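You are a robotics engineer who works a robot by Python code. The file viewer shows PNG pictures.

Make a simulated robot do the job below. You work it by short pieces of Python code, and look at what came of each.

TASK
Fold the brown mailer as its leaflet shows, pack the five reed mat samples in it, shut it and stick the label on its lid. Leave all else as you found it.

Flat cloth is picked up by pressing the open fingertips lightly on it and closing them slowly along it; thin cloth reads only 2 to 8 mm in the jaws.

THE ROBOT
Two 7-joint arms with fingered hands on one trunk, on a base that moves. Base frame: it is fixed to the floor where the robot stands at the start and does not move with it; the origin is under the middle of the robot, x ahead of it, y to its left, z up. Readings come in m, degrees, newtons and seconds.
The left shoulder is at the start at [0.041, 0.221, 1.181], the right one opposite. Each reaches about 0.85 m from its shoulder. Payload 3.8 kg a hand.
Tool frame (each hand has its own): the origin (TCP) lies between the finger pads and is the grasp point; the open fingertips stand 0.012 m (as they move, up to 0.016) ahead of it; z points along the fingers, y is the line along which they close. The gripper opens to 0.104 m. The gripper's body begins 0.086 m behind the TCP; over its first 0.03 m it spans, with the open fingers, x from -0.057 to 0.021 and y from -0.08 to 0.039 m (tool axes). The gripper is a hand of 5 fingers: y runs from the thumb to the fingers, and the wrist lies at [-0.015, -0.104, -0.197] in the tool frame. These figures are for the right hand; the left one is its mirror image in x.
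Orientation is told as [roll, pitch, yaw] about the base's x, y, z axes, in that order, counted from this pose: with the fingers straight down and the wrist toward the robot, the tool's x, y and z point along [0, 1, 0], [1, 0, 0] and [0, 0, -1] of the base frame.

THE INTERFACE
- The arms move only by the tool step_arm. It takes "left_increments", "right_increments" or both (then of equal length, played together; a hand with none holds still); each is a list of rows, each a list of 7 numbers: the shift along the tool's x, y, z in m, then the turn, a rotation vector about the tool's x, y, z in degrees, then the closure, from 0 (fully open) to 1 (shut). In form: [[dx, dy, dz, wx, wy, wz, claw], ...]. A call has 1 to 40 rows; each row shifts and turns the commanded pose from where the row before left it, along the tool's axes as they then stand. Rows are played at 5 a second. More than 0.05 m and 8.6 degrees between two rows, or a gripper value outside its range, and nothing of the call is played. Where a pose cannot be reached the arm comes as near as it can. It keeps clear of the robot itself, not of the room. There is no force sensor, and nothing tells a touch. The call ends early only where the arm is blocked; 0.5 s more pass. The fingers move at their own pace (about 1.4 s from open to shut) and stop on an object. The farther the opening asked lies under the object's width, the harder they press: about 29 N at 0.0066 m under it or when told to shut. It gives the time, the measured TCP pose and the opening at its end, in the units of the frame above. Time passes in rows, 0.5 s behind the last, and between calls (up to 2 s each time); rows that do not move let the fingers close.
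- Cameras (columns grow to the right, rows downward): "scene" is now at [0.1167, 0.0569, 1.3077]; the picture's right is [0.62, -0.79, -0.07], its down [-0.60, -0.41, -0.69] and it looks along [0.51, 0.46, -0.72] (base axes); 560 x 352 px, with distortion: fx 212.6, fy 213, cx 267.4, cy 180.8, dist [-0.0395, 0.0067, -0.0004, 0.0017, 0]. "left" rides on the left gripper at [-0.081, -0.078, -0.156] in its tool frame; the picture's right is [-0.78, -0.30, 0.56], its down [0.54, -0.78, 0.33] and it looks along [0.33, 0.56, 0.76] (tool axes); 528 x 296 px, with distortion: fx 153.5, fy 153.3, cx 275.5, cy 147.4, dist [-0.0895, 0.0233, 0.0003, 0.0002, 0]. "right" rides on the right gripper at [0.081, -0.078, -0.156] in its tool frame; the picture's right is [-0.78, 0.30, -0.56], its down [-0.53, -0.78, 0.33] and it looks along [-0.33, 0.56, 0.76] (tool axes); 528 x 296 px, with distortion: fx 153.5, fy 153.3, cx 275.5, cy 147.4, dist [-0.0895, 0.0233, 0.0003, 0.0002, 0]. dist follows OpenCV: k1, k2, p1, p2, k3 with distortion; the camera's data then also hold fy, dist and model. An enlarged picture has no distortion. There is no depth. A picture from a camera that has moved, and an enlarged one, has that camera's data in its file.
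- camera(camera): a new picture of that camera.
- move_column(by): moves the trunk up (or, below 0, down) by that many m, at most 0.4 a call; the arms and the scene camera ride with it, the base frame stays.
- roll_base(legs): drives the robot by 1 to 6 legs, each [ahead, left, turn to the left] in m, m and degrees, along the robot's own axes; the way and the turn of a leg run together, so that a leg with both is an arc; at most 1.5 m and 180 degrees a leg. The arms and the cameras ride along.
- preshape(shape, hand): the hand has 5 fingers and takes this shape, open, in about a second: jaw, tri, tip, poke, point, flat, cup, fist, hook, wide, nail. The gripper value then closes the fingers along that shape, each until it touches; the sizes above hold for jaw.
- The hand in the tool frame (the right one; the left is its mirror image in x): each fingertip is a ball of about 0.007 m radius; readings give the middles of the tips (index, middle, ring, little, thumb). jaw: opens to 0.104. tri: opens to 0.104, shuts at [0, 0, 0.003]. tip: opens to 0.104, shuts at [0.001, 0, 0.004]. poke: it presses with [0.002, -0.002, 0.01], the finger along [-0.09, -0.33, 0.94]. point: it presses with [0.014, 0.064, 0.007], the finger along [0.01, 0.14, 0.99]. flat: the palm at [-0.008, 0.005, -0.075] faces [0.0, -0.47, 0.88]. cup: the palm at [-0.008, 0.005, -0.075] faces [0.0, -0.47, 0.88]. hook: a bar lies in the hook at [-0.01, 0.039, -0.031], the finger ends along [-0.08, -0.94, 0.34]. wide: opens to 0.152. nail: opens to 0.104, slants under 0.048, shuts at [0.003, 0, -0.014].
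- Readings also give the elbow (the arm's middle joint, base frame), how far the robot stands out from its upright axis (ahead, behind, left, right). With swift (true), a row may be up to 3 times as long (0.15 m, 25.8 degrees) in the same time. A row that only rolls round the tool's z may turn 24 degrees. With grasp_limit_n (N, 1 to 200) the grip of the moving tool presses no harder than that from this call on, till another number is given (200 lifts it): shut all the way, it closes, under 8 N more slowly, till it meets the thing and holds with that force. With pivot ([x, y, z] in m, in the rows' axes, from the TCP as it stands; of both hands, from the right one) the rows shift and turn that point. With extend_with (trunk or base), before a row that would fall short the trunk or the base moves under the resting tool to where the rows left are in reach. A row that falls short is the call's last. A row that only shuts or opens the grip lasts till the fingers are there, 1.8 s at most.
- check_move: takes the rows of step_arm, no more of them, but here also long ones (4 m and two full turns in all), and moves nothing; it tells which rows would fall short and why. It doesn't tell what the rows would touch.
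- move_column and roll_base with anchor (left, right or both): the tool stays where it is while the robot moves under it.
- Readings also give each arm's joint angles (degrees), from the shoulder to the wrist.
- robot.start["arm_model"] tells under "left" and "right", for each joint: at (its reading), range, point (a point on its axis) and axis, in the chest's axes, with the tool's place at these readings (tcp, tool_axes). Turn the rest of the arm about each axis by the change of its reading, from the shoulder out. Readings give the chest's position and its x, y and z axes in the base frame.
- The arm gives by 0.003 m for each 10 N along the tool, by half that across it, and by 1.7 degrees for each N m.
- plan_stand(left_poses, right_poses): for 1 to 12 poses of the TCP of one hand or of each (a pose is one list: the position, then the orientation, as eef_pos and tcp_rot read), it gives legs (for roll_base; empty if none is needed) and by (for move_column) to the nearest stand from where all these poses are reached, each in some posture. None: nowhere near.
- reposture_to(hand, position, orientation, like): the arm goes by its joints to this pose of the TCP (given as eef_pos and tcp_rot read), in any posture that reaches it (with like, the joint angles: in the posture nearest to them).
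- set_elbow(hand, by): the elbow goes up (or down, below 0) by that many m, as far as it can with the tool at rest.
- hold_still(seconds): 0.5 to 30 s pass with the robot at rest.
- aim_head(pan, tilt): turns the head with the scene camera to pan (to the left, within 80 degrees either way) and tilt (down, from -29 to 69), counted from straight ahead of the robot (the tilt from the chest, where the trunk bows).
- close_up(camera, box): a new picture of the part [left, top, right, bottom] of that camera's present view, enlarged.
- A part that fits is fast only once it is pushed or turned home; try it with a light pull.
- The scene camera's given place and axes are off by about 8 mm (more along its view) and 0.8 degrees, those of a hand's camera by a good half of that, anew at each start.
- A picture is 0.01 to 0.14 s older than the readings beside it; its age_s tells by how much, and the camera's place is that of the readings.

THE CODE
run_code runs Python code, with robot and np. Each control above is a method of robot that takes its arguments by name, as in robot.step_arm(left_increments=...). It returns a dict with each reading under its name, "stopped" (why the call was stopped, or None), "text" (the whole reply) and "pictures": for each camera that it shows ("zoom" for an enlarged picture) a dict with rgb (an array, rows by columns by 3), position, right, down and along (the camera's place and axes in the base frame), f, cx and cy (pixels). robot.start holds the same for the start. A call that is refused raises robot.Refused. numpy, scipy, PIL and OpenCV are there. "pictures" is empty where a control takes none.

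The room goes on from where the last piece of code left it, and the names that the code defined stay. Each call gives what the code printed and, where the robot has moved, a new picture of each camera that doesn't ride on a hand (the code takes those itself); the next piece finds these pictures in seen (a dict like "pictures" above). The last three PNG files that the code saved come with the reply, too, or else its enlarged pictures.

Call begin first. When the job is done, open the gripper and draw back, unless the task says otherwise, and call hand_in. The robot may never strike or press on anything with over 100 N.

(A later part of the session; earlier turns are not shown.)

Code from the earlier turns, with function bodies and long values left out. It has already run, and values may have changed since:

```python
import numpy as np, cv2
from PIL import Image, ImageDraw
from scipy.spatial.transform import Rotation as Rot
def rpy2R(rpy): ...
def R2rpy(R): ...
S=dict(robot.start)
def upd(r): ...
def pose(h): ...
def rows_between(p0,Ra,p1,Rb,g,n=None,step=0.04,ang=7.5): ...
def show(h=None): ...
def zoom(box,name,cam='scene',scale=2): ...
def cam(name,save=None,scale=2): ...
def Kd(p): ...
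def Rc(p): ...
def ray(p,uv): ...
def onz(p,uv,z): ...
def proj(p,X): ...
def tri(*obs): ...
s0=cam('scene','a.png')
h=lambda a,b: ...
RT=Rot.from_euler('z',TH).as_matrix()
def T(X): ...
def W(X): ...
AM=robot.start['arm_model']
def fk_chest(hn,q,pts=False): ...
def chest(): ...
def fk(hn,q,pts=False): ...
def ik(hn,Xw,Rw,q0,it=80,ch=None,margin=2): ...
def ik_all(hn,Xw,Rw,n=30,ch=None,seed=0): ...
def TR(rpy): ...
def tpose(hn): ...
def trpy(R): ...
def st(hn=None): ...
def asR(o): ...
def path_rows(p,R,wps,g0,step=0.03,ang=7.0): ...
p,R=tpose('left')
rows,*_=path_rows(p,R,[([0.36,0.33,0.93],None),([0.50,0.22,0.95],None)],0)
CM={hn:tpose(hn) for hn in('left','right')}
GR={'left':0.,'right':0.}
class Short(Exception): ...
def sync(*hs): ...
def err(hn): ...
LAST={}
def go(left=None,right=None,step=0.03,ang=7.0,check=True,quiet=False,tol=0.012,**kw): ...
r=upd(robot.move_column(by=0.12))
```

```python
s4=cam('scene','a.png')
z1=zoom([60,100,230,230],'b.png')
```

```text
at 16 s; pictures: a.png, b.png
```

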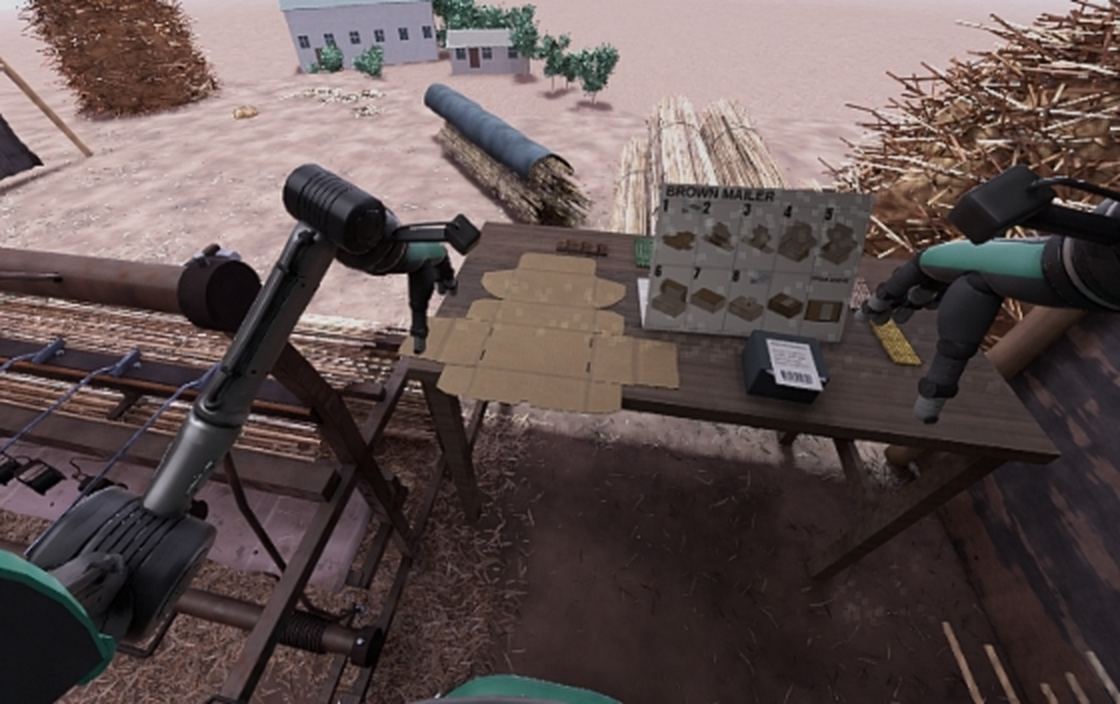

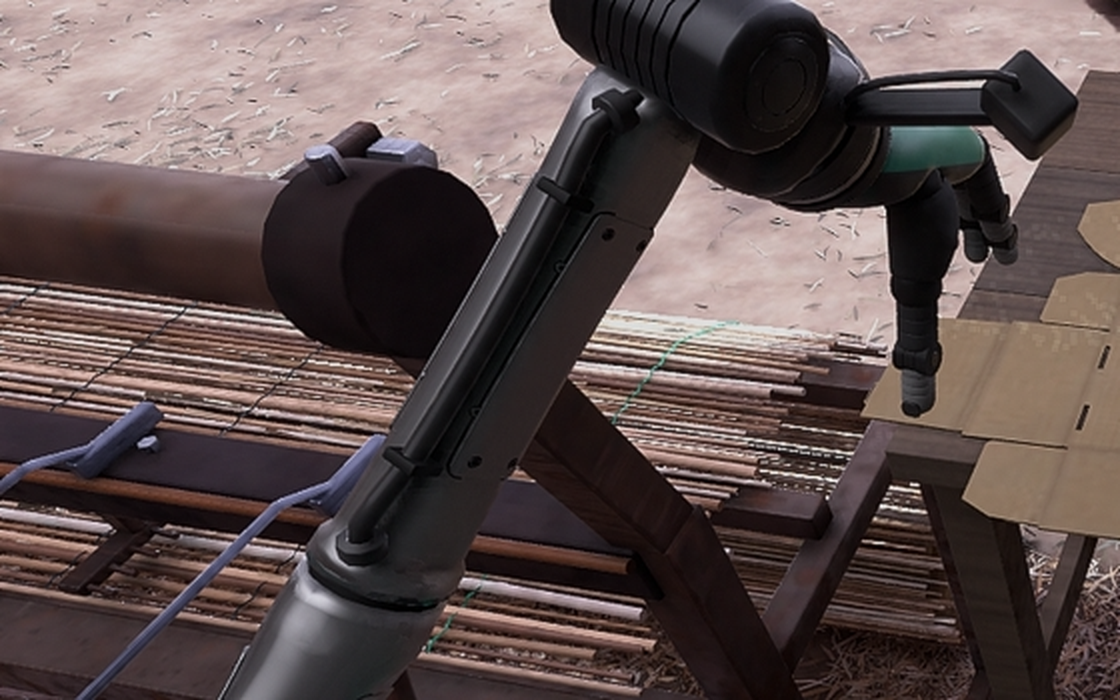

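```python
for nm,a,b in [('bolt',(163,165),(201,259)),('cap',(205,212),(233,295)),('spool',(383,634),(368,646)),('notch',(553,366),(531,404)),('sf',(739,351),(678,388)),('leafTL',(710,108),(663,183)),('leafTR',(997,109),(873,194))]:
    X,e=tri((s0,h(*a)),(s4,h(*b)));print(nm,T(X),e)
```

```text
bolt [0.4377 0.4655 1.1753] [0.0005957498687290791, 0.0005957498687290287]
cap [0.4364 0.4491 1.1273] [0.00119932562517899, 0.0011993256251789498]
spool [0.2214 0.4434 0.2643] [0.00023618900125716523, 0.00023618900125712303]
notch [0.5307 0.1048 0.8673] [0.005112099399406396, 0.005112099399406401]
sf [ 0.6638 -0.1627  0.8112] [0.0004194142896415723, 0.0004194142896415662]
leafTL [ 0.9468 -0.0789  1.0811] [0.008995509959035813, 0.0089955099590355]
leafTR [ 1.0004 -0.5002  1.0729] [0.0008845642777998104, 0.000884564277799794]
at 16 s; pictures: none, as the robot has not moved
```

```python
r=upd(robot.roll_base(legs=[[0,-0.05,0],[0.2,0,0]])); print(r['stopped'],S['robot x, y, heading'],S['stands out']); sync(); st()
go(left=[([0.66,0.30,1.07],None)],right=[([0.60,-0.25,1.12],None)])
upd(robot.aim_head(pan=12,tilt=48))
s5=cam('scene','a.png')
```

```text
None [0.2007, 0.0363, 23.8] [0.576, 0.387, 0.431, 0.577]
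left T [0.6994 0.1702 1.0695] [-0.1  0.2 -0. ] w 0.1037 q [26, 29, -14, 116, 25, -95, 24] el [0.35 0.31 1.08] t 19.5
right T [ 0.6013 -0.3006  1.1691] [-0.1  0.   0. ] w 0.1036 q [62, 81, -48, 136, -113, 80, -127] el [ 0.28 -0.56  1.29] t 19.5
left T [0.6604 0.2987 1.0707] [0.  0.2 0. ] w 0.1037 q [11, 40, 8, 118, 39, -90, 12] el [0.28 0.36 1.09] t 21.7
   err mm [ 0.4 -1.3  0.7] deg [ 0.1  0.  -0. ]
right T [ 0.5991 -0.249   1.1212] [-0.1  0.   0. ] w 0.1036 q [58, 71, -54, 138, -126, 84, -118] el [ 0.32 -0.54  1.26] t 21.7
   err mm [-0.9  1.   1.2] deg [0. 0. 0.]
at 23 s; pictures: scene, a.png
```

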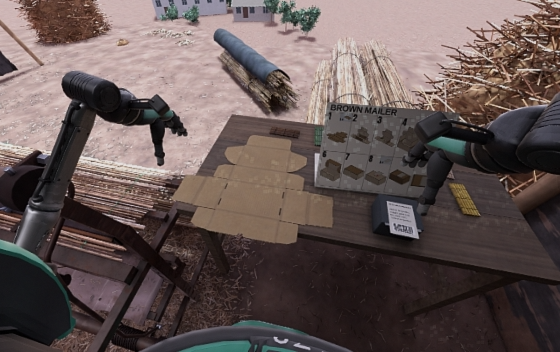

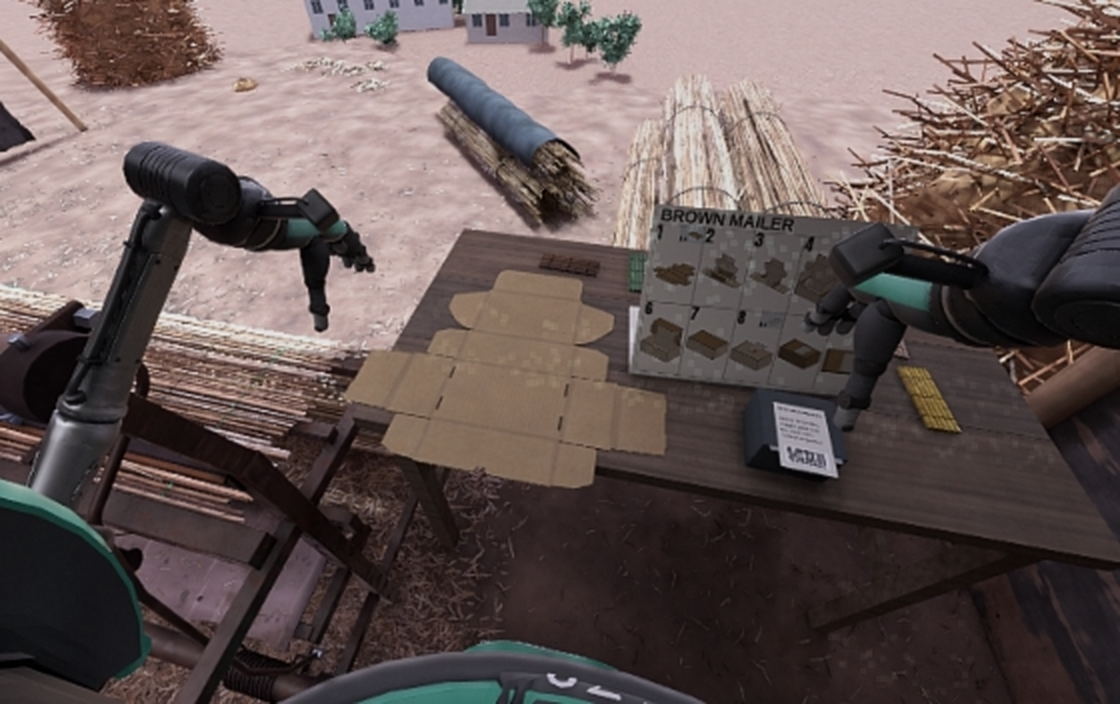

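```python
def rect(p,z,u0,u1,v0,v1,res=0.0006,name=None,grid=0.05):
    us=np.arange(u1,u0,-res); vs=np.arange(v1,v0,-res)
    U,V=np.meshgrid(us,vs,indexing='ij')
    X=W(np.stack([U,V,np.full_like(U,z)],-1).reshape(-1,3))
    K,d=Kd(p); Xc=(X-np.array(p['position']))@Rc(p)
    x=Xc[:,0]/Xc[:,2];y=Xc[:,1]/Xc[:,2];r2=x*x+y*y;k=1+d[0]*r2+d[1]*r2*r2
    xd=x*k+2*d[2]*x*y+d[3]*(r2+2*x*x); yd=y*k+d[2]*(r2+2*y*y)+2*d[3]*x*y
    mx=(K[0,0]*xd+K[0,2]).reshape(U.shape).astype(np.float32); my=(K[1,1]*yd+K[1,2]).reshape(U.shape).astype(np.float32)
    im=cv2.remap(np.ascontiguousarray(p['rgb']),mx,my,cv2.INTER_CUBIC)
    im=Image.fromarray(im); dr=ImageDraw.Draw(im)
    if grid:
        for u in np.arange(np.ceil(u0/grid)*grid,u1,grid):
            y=(u1-u)/res; dr.line([(0,y),(12,y)],fill='cyan'); dr.text((14,y-5),'%.2f'%u,fill='cyan')
            for v in np.arange(np.ceil(v0/grid)*grid,v1,grid):
                x=(v1-v)/res; dr.line([(x-2,y),(x+2,y)],fill='cyan'); dr.line([(x,y-2),(x,y+2)],fill='cyan')
        for v in np.arange(np.ceil(v0/grid)*grid,v1,grid):
            x=(v1-v)/res; dr.line([(x,0),(x,12)],fill='cyan'); dr.text((x-10,14),'%.2f'%v,fill='cyan')
    if name: im.save(name)
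    return im
z5=zoom([165,120,345,250],'a.png')
rect(z5,0.807,0.56,1.2,-0.2,0.45,name='b.png')
z6=zoom([270,180,345,248],'c.png')
```

```text
at 23 s; pictures: a.png, b.png, c.png
```

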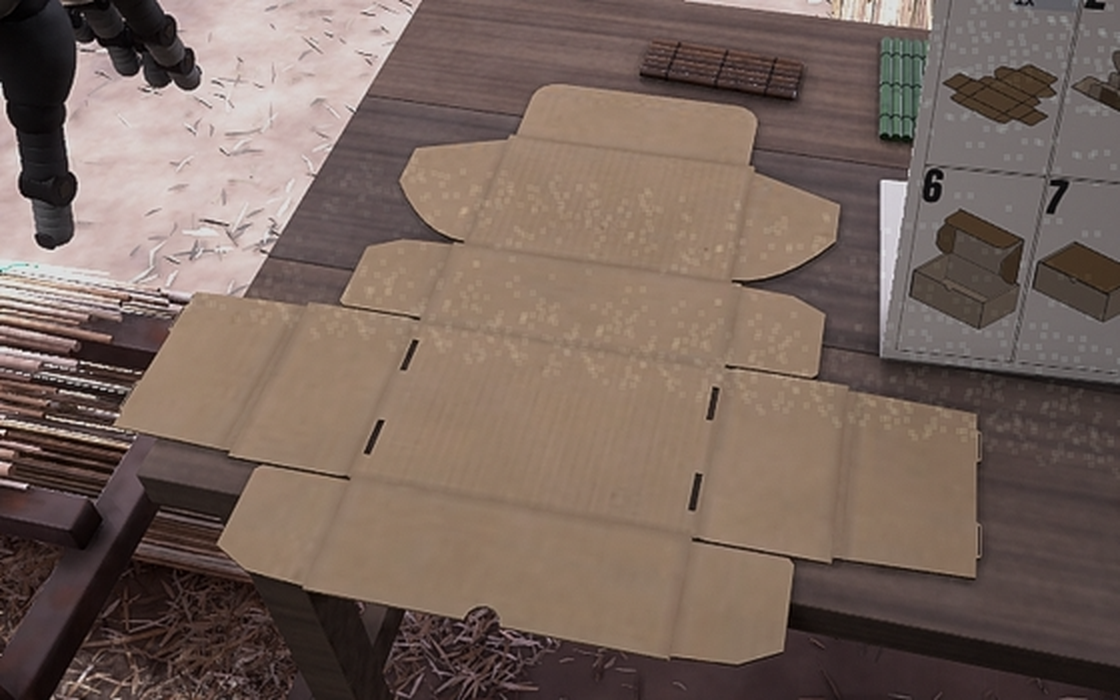

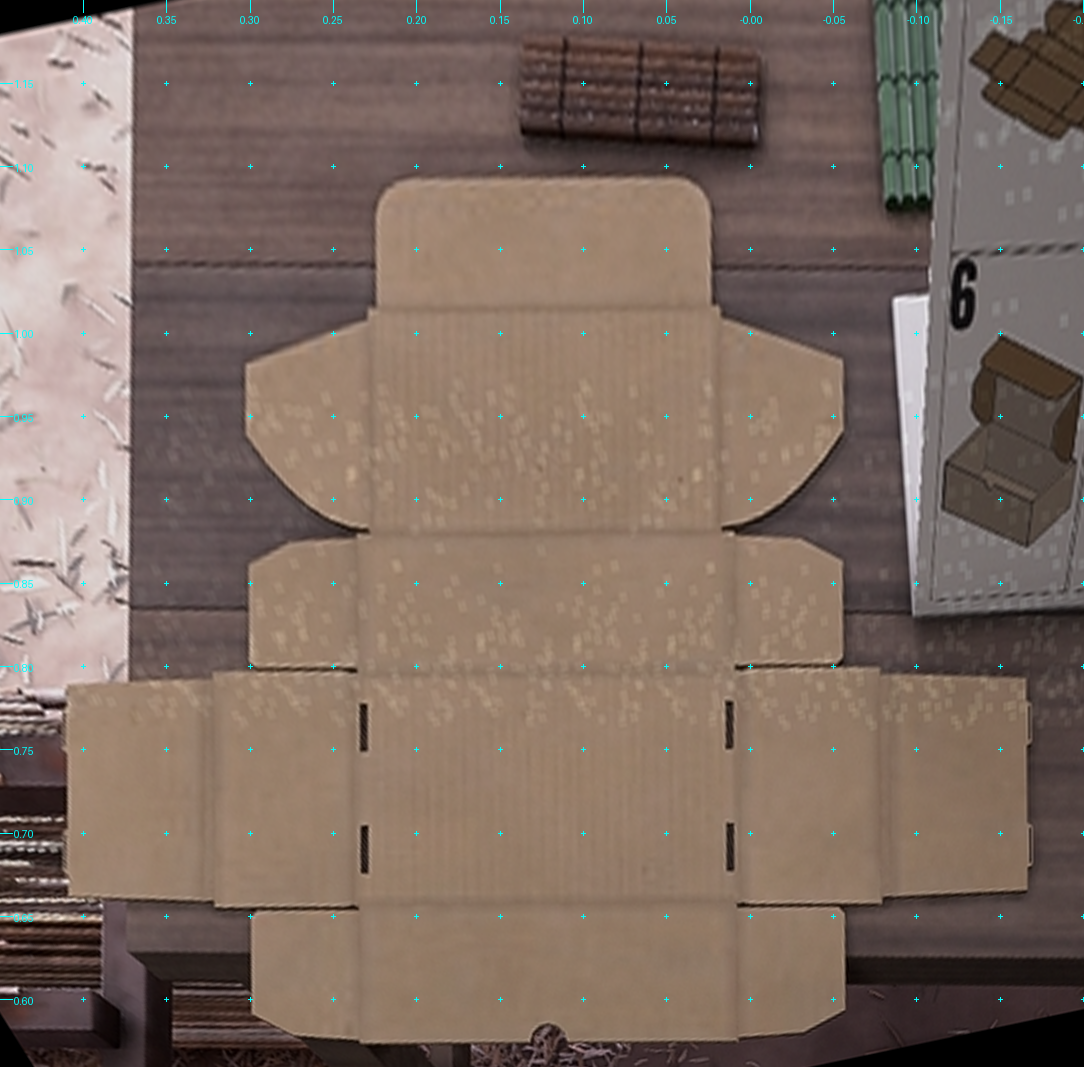

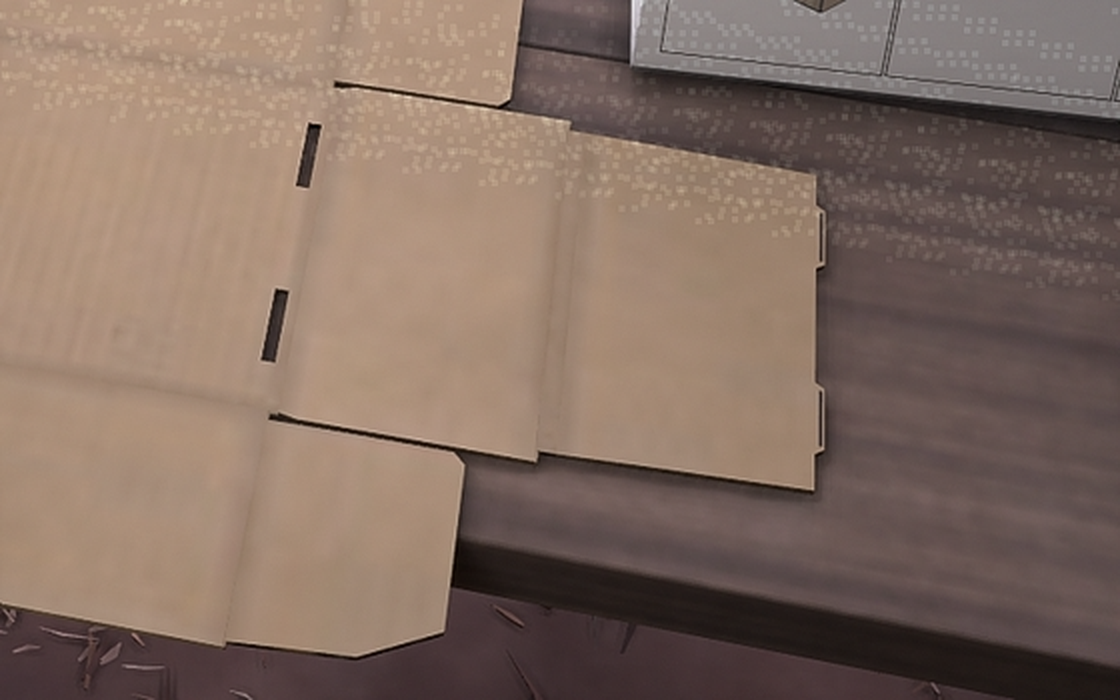

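```python
go(right=[([0.62,-0.12,1.02],[0,0,60])])
upd(robot.aim_head(pan=0,tilt=40))
def boxat(Xt,rad,p=None):
    p=p or cam('scene')
    uv=proj(p,W(Xt))[0]; d=np.linalg.norm(W(Xt)-p['position']); r=rad/d*p['f']
    Hh,Ww=p['rgb'].shape[:2]
    rx=min(r*1.59,Ww/2-1); ry=min(r,Hh/2-1)
    cx=np.clip(uv[0],rx,Ww-rx); cy=np.clip(uv[1],ry,Hh-ry)
    return [cx-rx,cy-ry,cx+rx,cy+ry]
ims=[]
for sh in ['poke','point','flat','tip','nail','hook','fist','tri','jaw']:
    r=upd(robot.preshape(shape=sh,hand='right')); print(sh,S['right_fingertips'],S['right_grip_width'])
    p=zoom(boxat([0.62,-0.12,1.08],0.13),None); im=Image.fromarray(p['rgb']); ImageDraw.Draw(im).text((5,5),sh,fill='yellow'); ims.append(im)
def sheet(ims,name,nc=3):
    w,hh=ims[0].size; nr=-(-len(ims)//nc); o=Image.new('RGB',(w*nc,hh*nr))
    for i,im in enumerate(ims): o.paste(im,((i%nc)*w,(i//nc)*hh))
    o.save(name)
sheet(ims,'a.png')
```

```text
right T [ 0.6195 -0.1194  1.0209] [ 0.   0.2 60.1] w 0.1036 q [107, 49, -123, 116, -94, 30, -172] el [ 0.43 -0.48  1.35] t 26.5
   err mm [-0.5  0.6  0.9] deg [-0.2  0.1  0.1]
poke [[0.0012, 0.0046, 0.0031], [-0.0091, -0.0033, -0.0454], [-0.0255, -0.0068, -0.0503], [-0.037, -0.0091, -0.0558], [0.0108, 0.0002, -0.0389]] 0.0
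point [[0.0136, 0.0643, 0.0009], [-0.0089, -0.0084, -0.0534], [-0.0249, -0.0087, -0.0607], [-0.0369, -0.0113, -0.0609], [0.0186, 0.0318, -0.0272]] 0.0
flat [[0.012, 0.0936, -0.0202], [-0.0106, 0.1034, -0.0159], [-0.0321, 0.0901, -0.0153], [-0.0557, 0.0695, -0.0287], [0.0423, 0.0559, -0.0473]] 0.0962
tip [[-0.0002, 0.0555, 0.0028], [-0.0089, -0.0029, -0.0463], [-0.0242, -0.0082, -0.0505], [-0.037, -0.0078, -0.0562], [0.008, -0.0542, 0.0037]] 0.0963
nail [[0.0005, 0.0549, 0.0044], [-0.0092, -0.0031, -0.0465], [-0.0245, -0.0069, -0.0555], [-0.0354, -0.0083, -0.0622], [0.0013, -0.0601, 0.001]] 0.0937
hook [[0.0078, 0.0342, -0.0167], [-0.0105, 0.0386, -0.0081], [-0.0295, 0.0338, -0.014], [-0.0464, 0.026, -0.027], [0.0497, 0.05, -0.0429]] 0.0401
fist [[0.0048, -0.0055, -0.0538], [-0.0099, -0.008, -0.0523], [-0.0245, -0.0101, -0.0601], [-0.0376, -0.0105, -0.0618], [0.0207, 0.0201, -0.0191]] 0.0004
tri [[0.0072, 0.0543, 0.0035], [-0.009, 0.0533, 0.0051], [-0.0253, -0.0086, -0.0577], [-0.036, -0.0094, -0.0624], [0.0013, -0.0569, 0.002]] 0.0978
jaw [[0.0055, 0.0583, 0.0026], [-0.0108, 0.0593, 0.0038], [-0.0269, 0.053, 0.0024], [-0.0441, 0.0487, -0.0143], [-0.0001, -0.0595, 0.0016]] 0.1038
at 39 s; pictures: scene, a.png
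```

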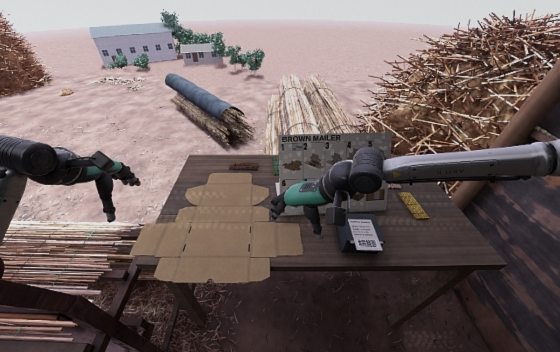

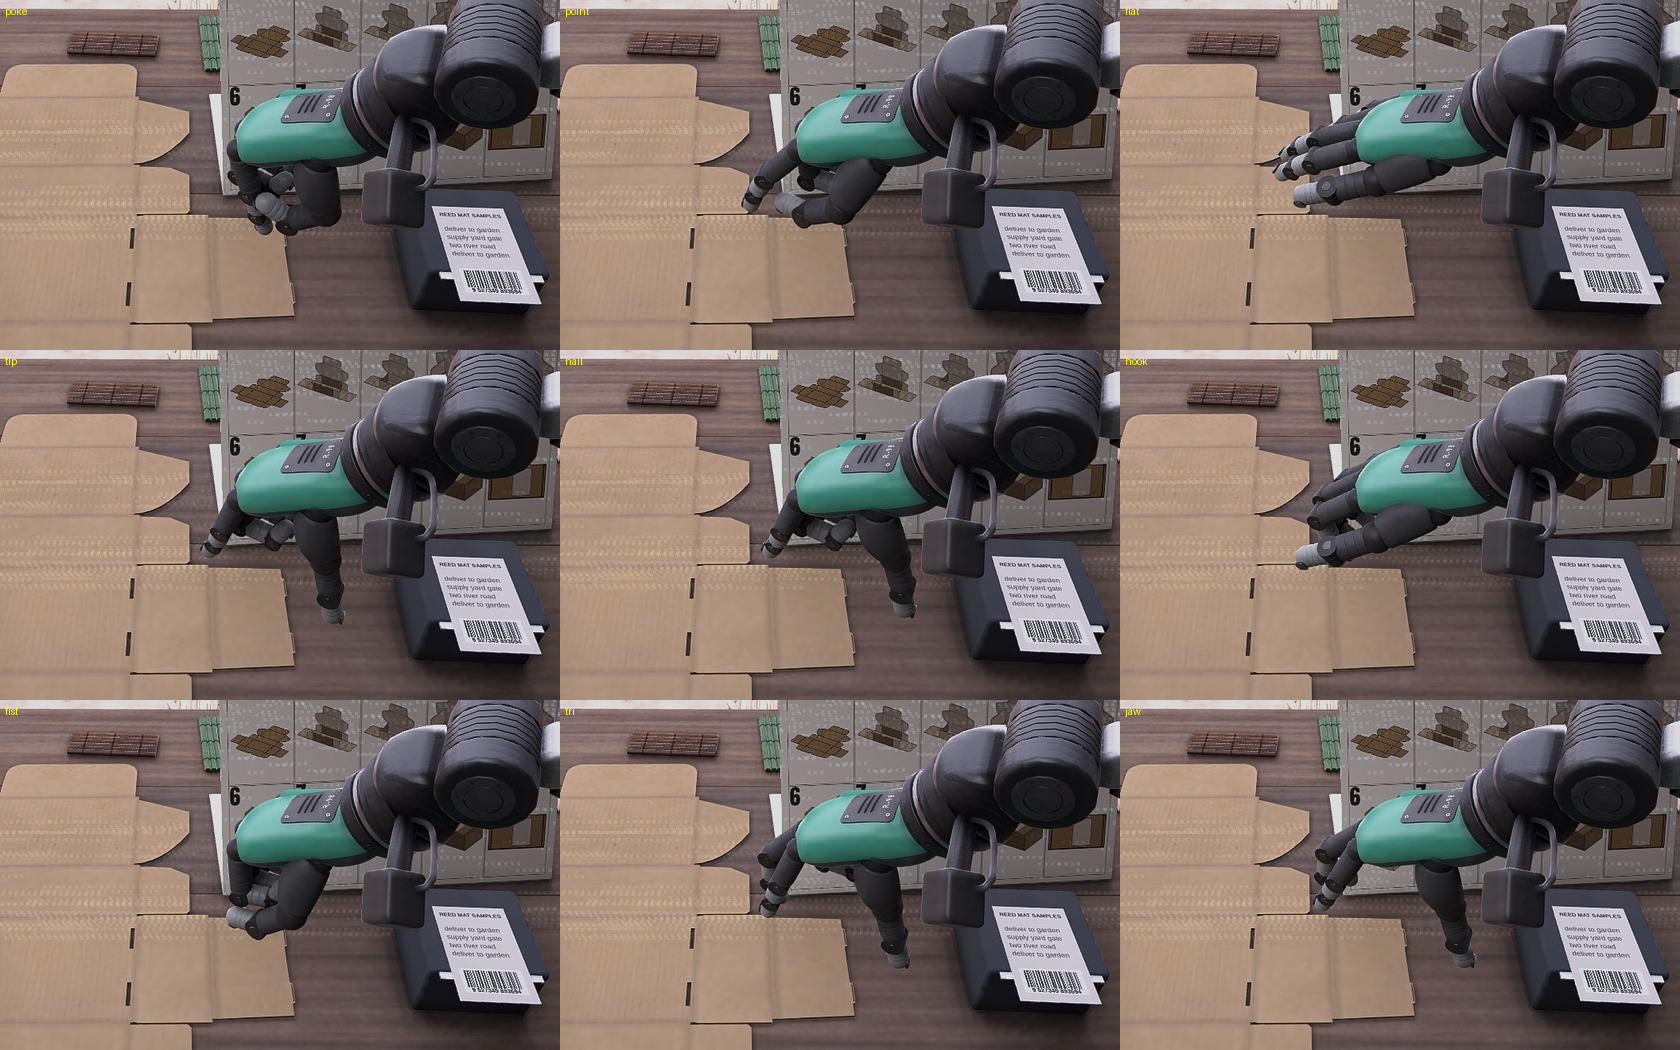

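```python
def repost(hn,p,o,like=None):
    Rw=RT@asR(o); a=dict(hand=hn,position=W(p).tolist(),orientation=R2rpy(Rw).tolist())
    if like is not None: a['like']=[float(x) for x in like]
    r=upd(robot.reposture_to(**a)); 
    if r['stopped']: print('STOPPED',r['stopped'])
    sync(hn); st(hn); return r
go(right=[([0.60,-0.22,1.08],[0,0,30])])
repost('right',[0.62,-0.15,1.08],[0,0,60],like=[80,50,-90,115,80,-40,10])
```

```text
right T [ 0.6003 -0.2188  1.0804] [ 0.2 -0.2 30.1] w 0.1038 q [119, 73, -125, 133, -112, 47, -141] el [ 0.32 -0.54  1.34] t 40.3
   err mm [0.3 1.2 0.4] deg [ 0.3 -0.1  0.1]
right T [ 0.6198 -0.1504  1.079 ] [ 0.   0.1 60. ] w 0.1038 q [84, 61, -87, 119, 87, -52, -2] el [ 0.38 -0.51  1.28] t 44.8
at 45 s; pictures: scene
```

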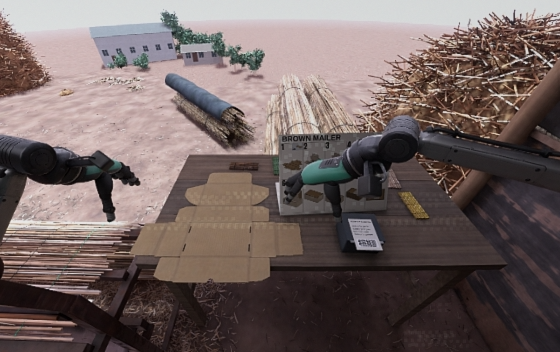

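```python
def nrm(v): v=np.array(v,float); return v/np.linalg.norm(v)
def axes(z,y):
    z=nrm(z); y=np.array(y,float); y=nrm(y-z*(y@z)); return np.array([np.cross(y,z),y,z]).T
def rotax(ax,deg): return Rot.from_rotvec(nrm(ax)*np.radians(deg)).as_matrix()
def rectp(p,O,ex,ey,xr,yr,res=0.0005,grid=0.02,name=None):
    xs=np.arange(xr[0],xr[1],res); ys=np.arange(yr[0],yr[1],res)
    Xg,Yg=np.meshgrid(xs,ys)
    X=W(np.array(O)+Xg.reshape(-1,1)*np.array(ex)+Yg.reshape(-1,1)*np.array(ey))
    K,d=Kd(p); Xc=(X-np.array(p['position']))@Rc(p)
    x=Xc[:,0]/Xc[:,2];y=Xc[:,1]/Xc[:,2];r2=x*x+y*y;k=1+d[0]*r2+d[1]*r2*r2
    xd=x*k+2*d[2]*x*y+d[3]*(r2+2*x*x); yd=y*k+d[2]*(r2+2*y*y)+2*d[3]*x*y
    mx=(K[0,0]*xd+K[0,2]).reshape(Xg.shape).astype(np.float32); my=(K[1,1]*yd+K[1,2]).reshape(Xg.shape).astype(np.float32)
    im=cv2.remap(np.ascontiguousarray(p['rgb']),mx,my,cv2.INTER_CUBIC)
    im=Image.fromarray(im); dr=ImageDraw.Draw(im)
    if grid:
        for a in np.arange(np.ceil(xr[0]/grid)*grid,xr[1],grid):
            x=(a-xr[0])/res; dr.text((x-8,0),'%d'%round(a*1000),fill='yellow')
            for b in np.arange(np.ceil(yr[0]/grid)*grid,yr[1],grid):
                y=(b-yr[0])/res; dr.line([(x-1,y),(x+1,y)],fill='cyan'); dr.line([(x,y-1),(x,y+1)],fill='cyan')
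        for b in np.arange(np.ceil(yr[0]/grid)*grid,yr[1],grid):
            dr.text((0,(b-yr[0])/res-5),'%d'%round(b*1000),fill='yellow')
    if name: im.save(name)
    return im
c=T(cam('scene')['position']);print(c)
P=np.array([0.68,-0.05,1.13])
xd=nrm(c-(P+[0.02,0,0.04])); y=nrm(np.cross(np.cross(xd,[0,1,0]),xd)); z=np.cross(xd,y)
Rs=np.array([xd,y,z]).T; print(Rs,R2rpy(Rs))
go(right=[(P,Rs)])
ims=[]
for sh,g in [('poke',0),('point',0),('flat',0),('jaw',0),('jaw',1),('tip',1),('nail',0.6),('nail',1),('hook',0)]:
    r=upd(robot.preshape(shape=sh,hand='right')); GR['right']=0
    if g: go(right=[(None,None,g,1)],quiet=True)
    print(sh,S['right_fingertips'],S['right_grip_width'])
    pp,RR=tpose('right')
    p=zoom(boxat(pp+RR@[0,-0.01,-0.07],0.12),None)
    im=rectp(p,pp,-RR[:,1],RR[:,2],(-0.12,0.14),(-0.18,0.03)); ImageDraw.Draw(im).text((30,15),sh+str(g),fill='red'); ims.append(im)
sheet(ims,'a.png')
```

```text
[ 0.3011 -0.0499  1.441 ]
[[-0.8271  0.0002 -0.562 ]
 [ 0.0002  1.     -0.    ]
 [ 0.562  -0.0001 -0.8271]] [34.1936  0.0068 89.99  ]
right T [ 0.6799 -0.0486  1.1302] [34.1 -0.2 90.1] w 0.1038 q [84, 11, -78, 43, 126, -96, -44] el [ 0.51 -0.3   1.28] t 47.2
   err mm [-0.1  1.4  0.2] deg [ 0.2 -0.1  0.1]
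poke [[0.0018, 0.0035, 0.004], [-0.0094, -0.003, -0.0442], [-0.0252, -0.0055, -0.052], [-0.0375, -0.0078, -0.056], [0.011, -0.0001, -0.0375]] 0.0
point [[0.0128, 0.06, 0.0016], [-0.0101, -0.0084, -0.0528], [-0.0243, -0.0101, -0.0588], [-0.0381, -0.0108, -0.0622], [0.0176, 0.0333, -0.0263]] 0.0
flat [[0.0118, 0.0929, -0.0193], [-0.011, 0.0986, -0.0125], [-0.0315, 0.0895, -0.0148], [-0.0575, 0.0675, -0.0272], [0.0425, 0.0561, -0.0467]] 0.0
jaw [[0.0067, 0.0593, 0.0033], [-0.0106, 0.0615, 0.0041], [-0.0281, 0.0645, -0.0014], [-0.0454, 0.0599, -0.0214], [0.0103, -0.0534, 0.0039]] 0.0999
jaw [[0.0065, 0.0027, 0.0041], [-0.0125, -0.0001, 0.0034], [-0.0266, 0.0039, -0.0001], [-0.0429, 0.0528, -0.0171], [-0.0017, 0.0013, 0.0001]] 0.0004
tip [[0.0018, 0.0049, 0.0041], [-0.0076, -0.0037, -0.0469], [-0.0253, -0.0072, -0.0547], [-0.0372, -0.0081, -0.0608], [-0.0008, -0.0105, 0.0029]] 0.0017
nail [[0.0019, 0.0282, -0.0142], [-0.0091, -0.0037, -0.0468], [-0.0253, -0.0072, -0.0547], [-0.0362, -0.0092, -0.0619], [0.0011, -0.0293, -0.0156]] 0.0423
nail [[0.0044, 0.0044, -0.014], [-0.0079, -0.004, -0.0463], [-0.0249, -0.007, -0.0562], [-0.0371, -0.0078, -0.0621], [0.0017, -0.0082, -0.0141]] 0.0
hook [[0.0079, 0.0347, -0.0159], [-0.0098, 0.04, -0.0075], [-0.028, 0.0323, -0.0129], [-0.0488, 0.0244, -0.0285], [0.0493, 0.0492, -0.0419]] 0.0399
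at 74 s; pictures: scene, a.png
```

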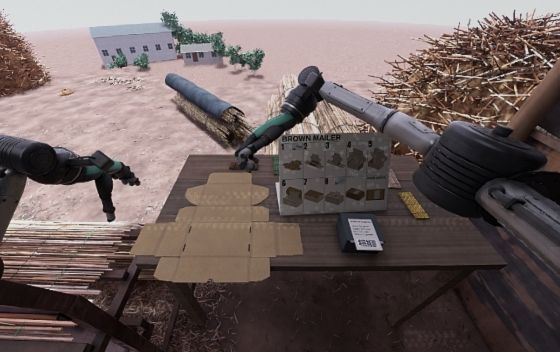

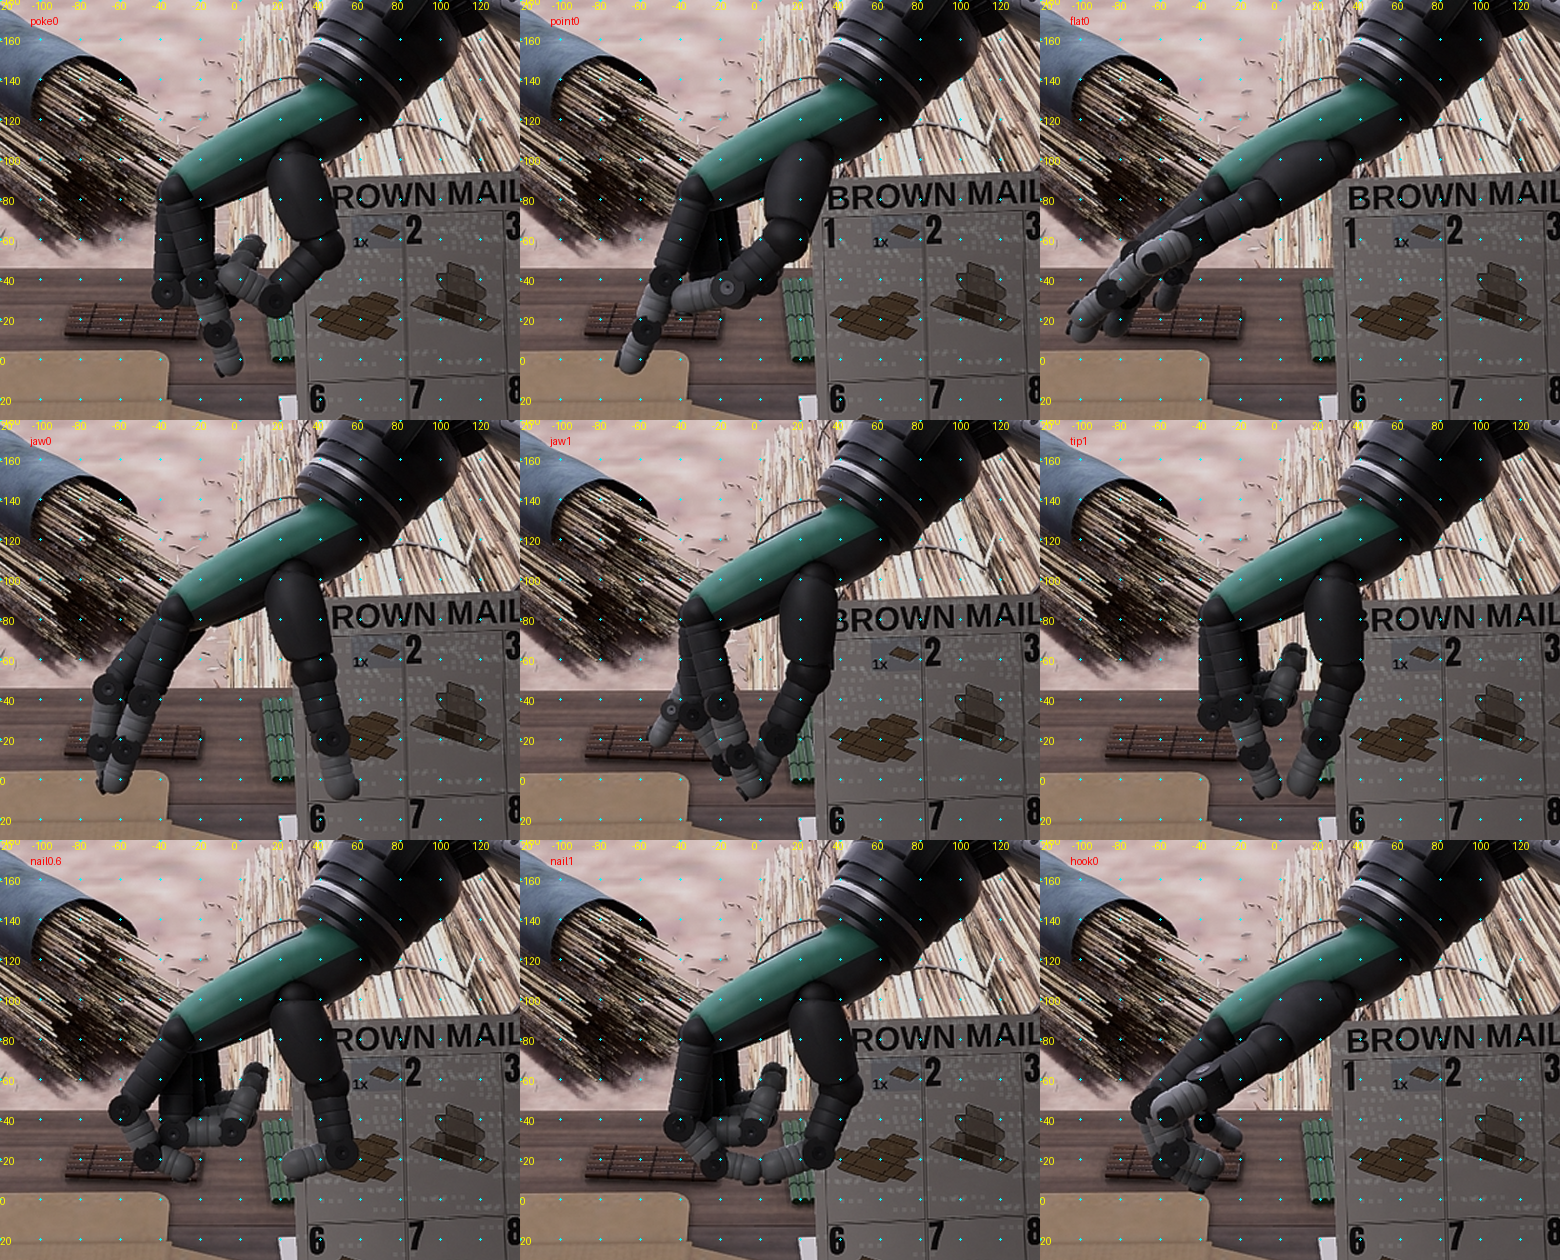

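```python
SH={'left':'jaw','right':'hook'}
def shape(hn,sh):
    r=upd(robot.preshape(shape=sh,hand=hn)); SH[hn]=sh; GR[hn]=0.; return r
TIP={'poke':np.array([0.0015,0.004,0.0035]),'point':np.array([0.0134,0.063,0.001]),'flat':np.array([-0.0106,0.102,-0.015])}
def mir(hn,v): v=np.array(v,float); return v*np.array([-1,1,1]) if hn=='left' else v
def at(hn,X,o,off=None):
    R=asR(o); off=TIP[SH[hn]] if off is None else off
    return (np.array(X,float)-R@mir(hn,off),R)
def tips(hn):
    p,R=tpose(hn); return p+np.array(S[hn+'_fingertips'])@R.T
# hand capsules (right hand, tool frame): (a,b,r)
def handcaps(sh,g=0):
    C=[([-0.015,-0.104,-0.197],[-0.015,-0.068,-0.148],0.043),([0.081,-0.078,-0.156],[0.081,-0.09,-0.17],0.027),([0.081,-0.085,-0.165],[0,-0.085,-0.175],0.014)]
    for x in (0.008,-0.017,-0.042): C.append(([x,-0.045,-0.122],[x,0.028,-0.087],0.015))
    def fin(x,pts,r=0.009):
        for a,b in zip(pts[:-1],pts[1:]): C.append(([x,*a],[x,*b],r))
    cur=[(0.033,-0.085),(0.036,-0.034),(0.006,-0.034),(-0.005,-0.055)]
    if sh=='poke':
        fin(0.005,[(0.033,-0.085),(0.02,-0.037),(0.011,-0.013),(0.004,0.003)],0.008)
        fin(0.012,[(-0.027,-0.1),(-0.040,-0.055),(-0.017,-0.03),(0,-0.038)],0.012)
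        for x in(-0.01,-0.028,-0.045): fin(x,cur)
    elif sh=='point':
        fin(0.012,[(0.033,-0.085),(0.048,-0.04),(0.057,-0.016),(0.063,0.001)],0.008)
        fin(0.016,[(-0.027,-0.1),(-0.012,-0.055),(0.017,-0.033),(0.032,-0.027)],0.012)
        for x in(-0.01,-0.028,-0.045): fin(x,[(0.033,-0.085),(0.02,-0.036),(-0.005,-0.04),(-0.01,-0.06)])
    elif sh=='flat':
        fin(0.010,[(0.033,-0.085),(0.093,-0.02)]);fin(-0.011,[(0.033,-0.085),(0.102,-0.015)]);fin(-0.031,[(0.033,-0.085),(0.09,-0.015)]);fin(-0.052,[(0.03,-0.085),(0.069,-0.028)])
        C.append(([0.015,-0.027,-0.1],[0.042,0.056,-0.047],0.012))
    else:
        f=lambda a,b: tuple(np.array(a)*(1-g)+np.array(b)*g)
        ind=[(0.033,-0.085),f((0.051,-0.04),(0.02,-0.037)),f((0.058,-0.016),(0.011,-0.013)),f((0.059,0.003),(0.007,0.004))]
        fin(0.006,ind,0.008)
        for x in(-0.011,-0.028,-0.044): fin(x,ind if (sh in('jaw','wide') or (sh=='tri' and x>-0.02)) else cur,0.009)
        fin(0.0,[(-0.027,-0.1),f((-0.038,-0.055),(-0.028,-0.055)),f((-0.05,-0.02),(-0.014,-0.02)),f((-0.059,0.002),(-0.008,0.003))],0.010)
    return C
def hand_pts(hn,p,R,sh=None,g=None):
    out=[]
    for a,b,r in handcaps(sh or SH[hn],GR[hn] if g is None else g):
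        a=mir(hn,a);b=mir(hn,b);n=max(2,int(np.linalg.norm(a-b)/0.008)+1)
        for t in np.linspace(0,1,n): out.append([*(p+R@(a+(b-a)*t)),r])
    return np.array(out)
def arm_pts(hn,q):
    X,Q,P=fk(hn,q,True); P=T(P); c,C=chest(); A=T(fk_chest(hn,q,True)[3]@C.T); out=[]
    for a,b,r in [(P[1],P[3],0.06),(P[3]-A[3]*0.02,P[3]+A[3]*0.02,0.06),(P[3],P[4],0.045),(P[4],P[5],0.04),(P[5]-A[5]*0.04,P[5]+A[5]*0.04,0.04)]:
        for t in np.linspace(0,1,8): out.append([*(a+(b-a)*t),r])
    return np.array(out)
def d_seg(P,a,b):
    a=np.array(a);b=np.array(b);t=np.clip((P-a)@(b-a)/((b-a)@(b-a)),0,1); return np.linalg.norm(P-a-t[:,None]*(b-a),axis=1)
def d_box(P,lo,hi):
    d=np.maximum(np.array(lo)-P,P-np.array(hi)); return np.linalg.norm(np.maximum(d,0),axis=1)+np.minimum(d.max(1),0)
def d_rect(P,O,e1,e2):
    O=np.array(O);e1=np.array(e1);e2=np.array(e2)
    a=np.clip((P-O)@e1/(e1@e1),0,1);b=np.clip((P-O)@e2/(e2@e2),0,1); return np.linalg.norm(P-O-a[:,None]*e1-b[:,None]*e2,axis=1)
ZT=0.805
def obst(Pr):
    P=Pr[:,:3];r=Pr[:,3]
    return dict(roller=(d_box(P,[0.385,0.44,1.075],[0.49,1.5,1.18])-r).min(),
      post=(d_box(P,[0.41,0.445,0],[0.53,0.55,1.1])-r).min(),
      frame=(d_box(P,[0.0,0.445,0],[1.0,0.55,0.72])-r).min(),
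      leaflet=(d_rect(P,[0.83,-0.098,0.805],[0.03,-0.43,0],[0.125,0.01,0.275])-r).min(),
      disp=(d_box(P,[0.64,-0.43,0.8],[0.79,-0.29,0.885])-r).min(),
      table=(d_box(P,[0.627,-0.83,0.77],[1.25,0.372,ZT])-r).min())
def clear(hn,p=None,R=None,q=None,sh=None):
    if p is None: p,R=tpose(hn); q=S[hn+'_joint angles']
    e=0
    if q is None: q,e=ik(hn,W(p),RT@R,S[hn+'_joint angles'])
    o=obst(np.vstack([hand_pts(hn,p,R,sh),arm_pts(hn,q)]))
    return q,e,{k:round(v,3) for k,v in o.items()}
def predict(hn,wps,step=0.03,ang=7):
    p,R=CM[hn]; q=np.array(S[hn+'_joint angles'],float); best={}; emax=0
    rows,*_=path_rows(p,R,wps,0,step,ang)
    for r in rows:
        p=p+R@np.array(r[:3]); R=R@Rot.from_rotvec(np.radians(r[3:6])).as_matrix()
        q,e=ik(hn,W(p),RT@R,q); emax=max(emax,e)
        for k,v in clear(hn,p,R,q)[2].items(): best[k]=min(best.get(k,9),v)
    print(hn,'q',q.round(0),'emax %.4f'%emax,'elbow',T(fk(hn,q,True)[2][3]).round(2),{k:float(v) for k,v in best.items()})
print(clear('left'),clear('right'))
shape('left','poke'); shape('right','point')
wl=[at('left',[0.76,0.18,0.88],[0,0,-15])]
predict('left',wl)
wr=[at('right',[0.62,-0.02,1.0],[0,-20,50]),at('right',[0.54,0.05,0.86],[0,-50,45]),at('right',[0.55,0.07,0.785],[0,-50,45]),at('right',[0.60,0.09,0.785],[0,-50,45])]
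predict('right',wr)
```

```text
([10.9, 40.0, 8.4, 118.1, 39.3, -89.9, 11.8], 0, {'roller': np.float64(0.038), 'post': np.float64(0.054), 'frame': np.float64(0.314), 'leaflet': np.float64(0.431), 'disp': np.float64(0.589), 'table': np.float64(0.253)}) ([84.4, 11.3, -77.9, 43.3, 126.5, -95.7, -43.4], 0, {'roller': np.float64(0.459), 'post': np.float64(0.451), 'frame': np.float64(0.593), 'leaflet': np.float64(0.186), 'disp': np.float64(0.295), 'table': np.float64(0.316)})
left q [ 21.  24. -17.  84.  30. -61.  -3.] emax 0.0000 elbow [0.34 0.28 1.06] {'roller': 0.044, 'post': 0.056, 'frame': 0.287, 'leaflet': 0.269, 'disp': 0.415, 'table': 0.067}
right q [ -3. -12. -12.  50. -51.  43.  26.] emax 0.0002 elbow [ 0.23 -0.21  1.02] {'roller': 0.441, 'post': 0.355, 'frame': 0.354, 'leaflet': 0.199, 'disp': 0.193, 'table': 0.016}
at 77 s; pictures: scene
```

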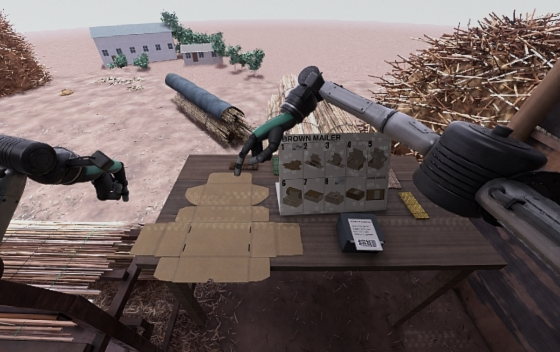

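```python
go(right=[at('right',[0.60,-0.12,1.0],[0,-20,50])])
go(left=wl)
go(left=[at('left',[0.76,0.18,0.83],[0,0,-15])])
upd(robot.aim_head(pan=15,tilt=52))
def probe(hn,d,maxd,step=0.002,thr=0.0012,fi=0,verbose=True):
    d=nrm(d); p0,R=CM[hn]; ref=None; hist=[]
    t0=tips(hn)[fi]
    for i in range(1,int(round(maxd/step))+1):
        go(**{hn:[(p0+d*step*i,R,None,1)]},quiet=True,check=False)
        t=tips(hn)[fi]; lag=step*i-(t-t0)@d; hist.append(lag)
        if verbose: print(i,t.round(4),'lag %.1f'%(lag*1000),np.array(S[hn+'_fingertips'][fi]))
        if lag>thr+0.001: break
    return t
probe('left',[0,0,-1],0.024)
```

```text
right T [ 0.5712 -0.1743  0.9797] [  0.  -20.2  50.1] w 0.0 q [51, 78, -83, 130, 41, -15, 24] el [ 0.29 -0.55  1.25] t 79.5
   err mm [-0.8 -0.1  0.3] deg [ 0.2 -0.1  0.1]
left T [0.7557 0.1806 0.8856] [  0.3   0.  -14.9] w 0.0 q [22, 24, -17, 84, 29, -61, -2] el [0.34 0.28 1.06] t 81.8
   err mm [-0.9 -1.9  2.1] deg [ 0.3 -0.1  0.1]
left T [0.7556 0.1814 0.8335] [  0.2   0.1 -14.9] w 0.0 q [21, 22, -18, 76, 29, -53, -5] el [0.33 0.27 1.06] t 82.7
   err mm [-0.9 -1.1  0. ] deg [0.2 0.  0.1]
1 [0.757  0.1784 0.8276] lag -2.8 [-0.0032  0.0008  0.0034]
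2 [0.7562 0.1779 0.8264] lag -2.0 [-0.0032  0.0008  0.0034]
3 [0.7574 0.1786 0.8253] lag -1.1 [-0.0032  0.0008  0.0034]
4 [0.757  0.178  0.8232] lag -1.2 [-0.0032  0.0008  0.0034]
5 [0.7568 0.1786 0.8205] lag -1.9 [-0.0032  0.0008  0.0034]
6 [0.7563 0.1772 0.8199] lag -0.5 [-0.0032  0.0008  0.0034]
7 [0.7565 0.1797 0.8172] lag -1.2 [-0.0032  0.0008  0.0034]
8 [0.757  0.1784 0.8154] lag -1.0 [-0.0032  0.0008  0.0034]
9 [0.7573 0.1777 0.8132] lag -1.2 [-0.0032  0.0008  0.0034]
10 [0.7566 0.1784 0.8111] lag -1.3 [-0.0032  0.0008  0.0034]
11 [0.7559 0.1777 0.8112] lag 0.8 [-0.0036  0.0001  0.003 ]
12 [0.7564 0.1801 0.8106] lag 2.2 [-0.0012 -0.0003  0.0033]
at 90 s; pictures: scene
```

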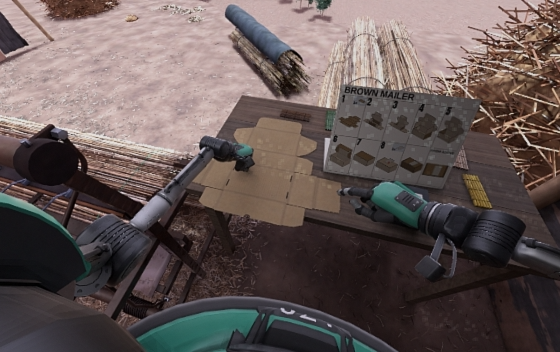

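```python
ZT=0.802; ZB=0.804
def mark(p,pts,name=None,scale=2,lines=(),col='red'):
    im=Image.fromarray(p['rgb']); im=im.resize((im.width*scale,im.height*scale),Image.LANCZOS); dr=ImageDraw.Draw(im)
    f=lambda X:(proj(p,W(X))+0.5)*scale-0.5
    if len(pts):
        for x,y in f(pts): dr.line([(x-4,y),(x+4,y)],fill=col); dr.line([(x,y-4),(x,y+4)],fill=col)
    for L in lines:
        L=np.array(L); L=np.vstack([np.linspace(a,b,6) for a,b in zip(L[:-1],L[1:])])
        dr.line([tuple(a) for a in f(L)],fill='cyan')
    if name: im.save(name)
    return im
def look(X,rad,name='a.png',pts=(),lines=(),scale=2):
    p=zoom(boxat(X,rad),None); mark(p,pts,name,scale,lines); return p
wr=[at('right',[0.54,0.03,0.90],[0,-50,45]),at('right',[0.55,0.06,0.785],[0,-50,45])]
predict('right',wr)
go(right=wr)
p=look([0.70,0.12,0.81],0.15,pts=[tips('left')[0],tips('right')[0]])
rect(p,ZB,0.54,0.9,-0.12,0.36,res=0.0005,name='b.png')
```

```text
right q [-12.  -2. -21.  62. -39.  40.  23.] emax 0.0003 elbow [ 0.18 -0.25  1.01] {'roller': 0.442, 'post': 0.379, 'frame': 0.383, 'leaflet': 0.28, 'disp': 0.146, 'table': 0.066}
Traceback (most recent call last):
  File "code22", line 17, in <module>
    go(right=wr)
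    ~~^^^^^^^^^^
  File "code12", line 24, in go
    raise Short('CHECK (chunk %d): '%i+t)
Short: CHECK (chunk 0): right hand would fall short: row 11, 12 (row 11: the arm would meet the robot's body; short by 0.024 m and 0.0 degrees; the last pose is in reach with the trunk moved by -0.15 m; with extend_with the robot looks for a place from which the rows are in reach)
right fingertips at the last pose, as now bent (base frame): [[0.477, 0.278, 0.786], [0.468, 0.187, 0.77], [0.48, 0.177, 0.772], [0.49, 0.169, 0.774], [0.459, 0.242, 0.78]]
at 90 s; pictures: scene
```

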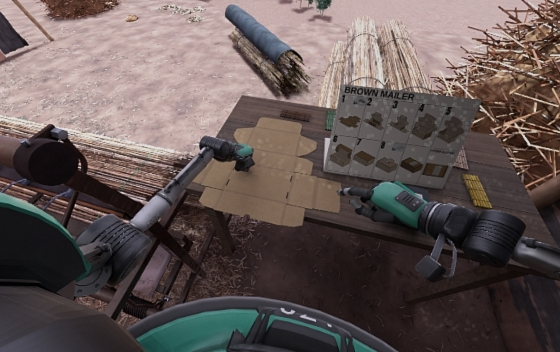

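```python
def chk(hn,wps,step=0.1,ang=20):
    rows,*_=path_rows(*CM[hn],wps,GR[hn],step,ang)
    t=robot.check_move(**{hn+'_increments':rows[:40]})['text']; return t.split('\n')[0]
for o in ([0,-50,65],[0,-40,50],[0,-40,65],[0,-35,30],[20,-45,60],[-20,-45,60]):
    wr=[at('right',[0.54,0.03,0.90],o),at('right',[0.55,0.06,0.785],o),at('right',[0.595,0.08,0.785],o)]
    print(o,chk('right',wr)); predict('right',wr)
```

```text
[0, -50, 65] every row is in reach
right q [ 23.   8. -66.  37.  -3.  49.  25.] emax 0.0003 elbow [ 0.33 -0.28  1.04] {'roller': 0.441, 'post': 0.364, 'frame': 0.363, 'leaflet': 0.22, 'disp': 0.105, 'table': -0.006}
[0, -40, 50] every row is in reach
right q [ -1.   8. -38.  68. -37.  20.  37.] emax 0.0001 elbow [ 0.23 -0.29  1.01] {'roller': 0.442, 'post': 0.364, 'frame': 0.364, 'leaflet': 0.238, 'disp': 0.147, 'table': 0.015}
[0, -40, 65] every row is in reach
right q [ 25.  19. -74.  58.   2.  28.  27.] emax 0.0001 elbow [ 0.34 -0.34  1.05] {'roller': 0.441, 'post': 0.364, 'frame': 0.363, 'leaflet': 0.22, 'disp': 0.108, 'table': -0.006}
[0, -35, 30] right hand would fall short: row 5 (row 5: the arm would meet the robot's body; short by 0.019 m and 0.0 degrees; another posture of the arm reaches the last pose; with extend_with the robot looks for a place from which the rows are in reach)
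right q [  3.  13. -62.  76. -90. -27. 109.] emax 0.0001 elbow [ 0.24 -0.31  1.01] {'roller': 0.442, 'post': 0.364, 'frame': 0.364, 'leaflet': 0.265, 'disp': 0.149, 'table': 0.023}
[20, -45, 60] every row is in reach
right q [  37.    0. -108.   18.   29.   61.   42.] emax 0.0002 elbow [ 0.38 -0.24  1.06] {'roller': 0.441, 'post': 0.363, 'frame': 0.363, 'leaflet': 0.198, 'disp': 0.077, 'table': -0.017}
[-20, -45, 60] right hand would fall short: row 5 (row 5: the arm would meet the robot's body; short by 0.031 m and 0.0 degrees; another posture of the arm reaches the last pose; with extend_with the robot looks for a place from which the rows are in reach)
right q [ -8.  -8. -16.  61. -53.  35.  19.] emax 0.0003 elbow [ 0.2  -0.22  1.02] {'roller': 0.441, 'post': 0.364, 'frame': 0.364, 'leaflet': 0.244, 'disp': 0.148, 'table': 0.021}
at 90 s; pictures: scene
```

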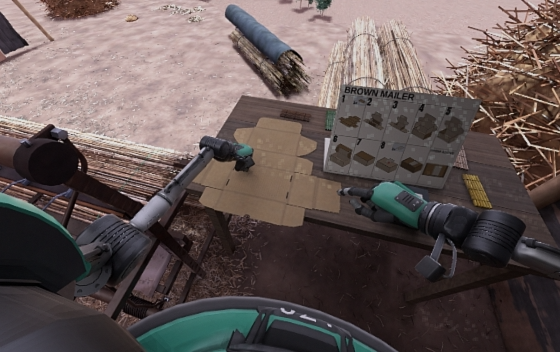

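```python
p=look([0.76,0.15,0.81],0.07,pts=[tips('left')[0]])
look(tips('right')[0],0.06,'c.png',pts=tips('right'))
z7=zoom(boxat([0.80,0.12,0.80],0.22),None)
rect(z7,ZB,0.54,1.12,-0.2,0.45,res=0.0006,name='b.png')
```

```text
at 90 s; pictures: a.png, c.png, b.png
```

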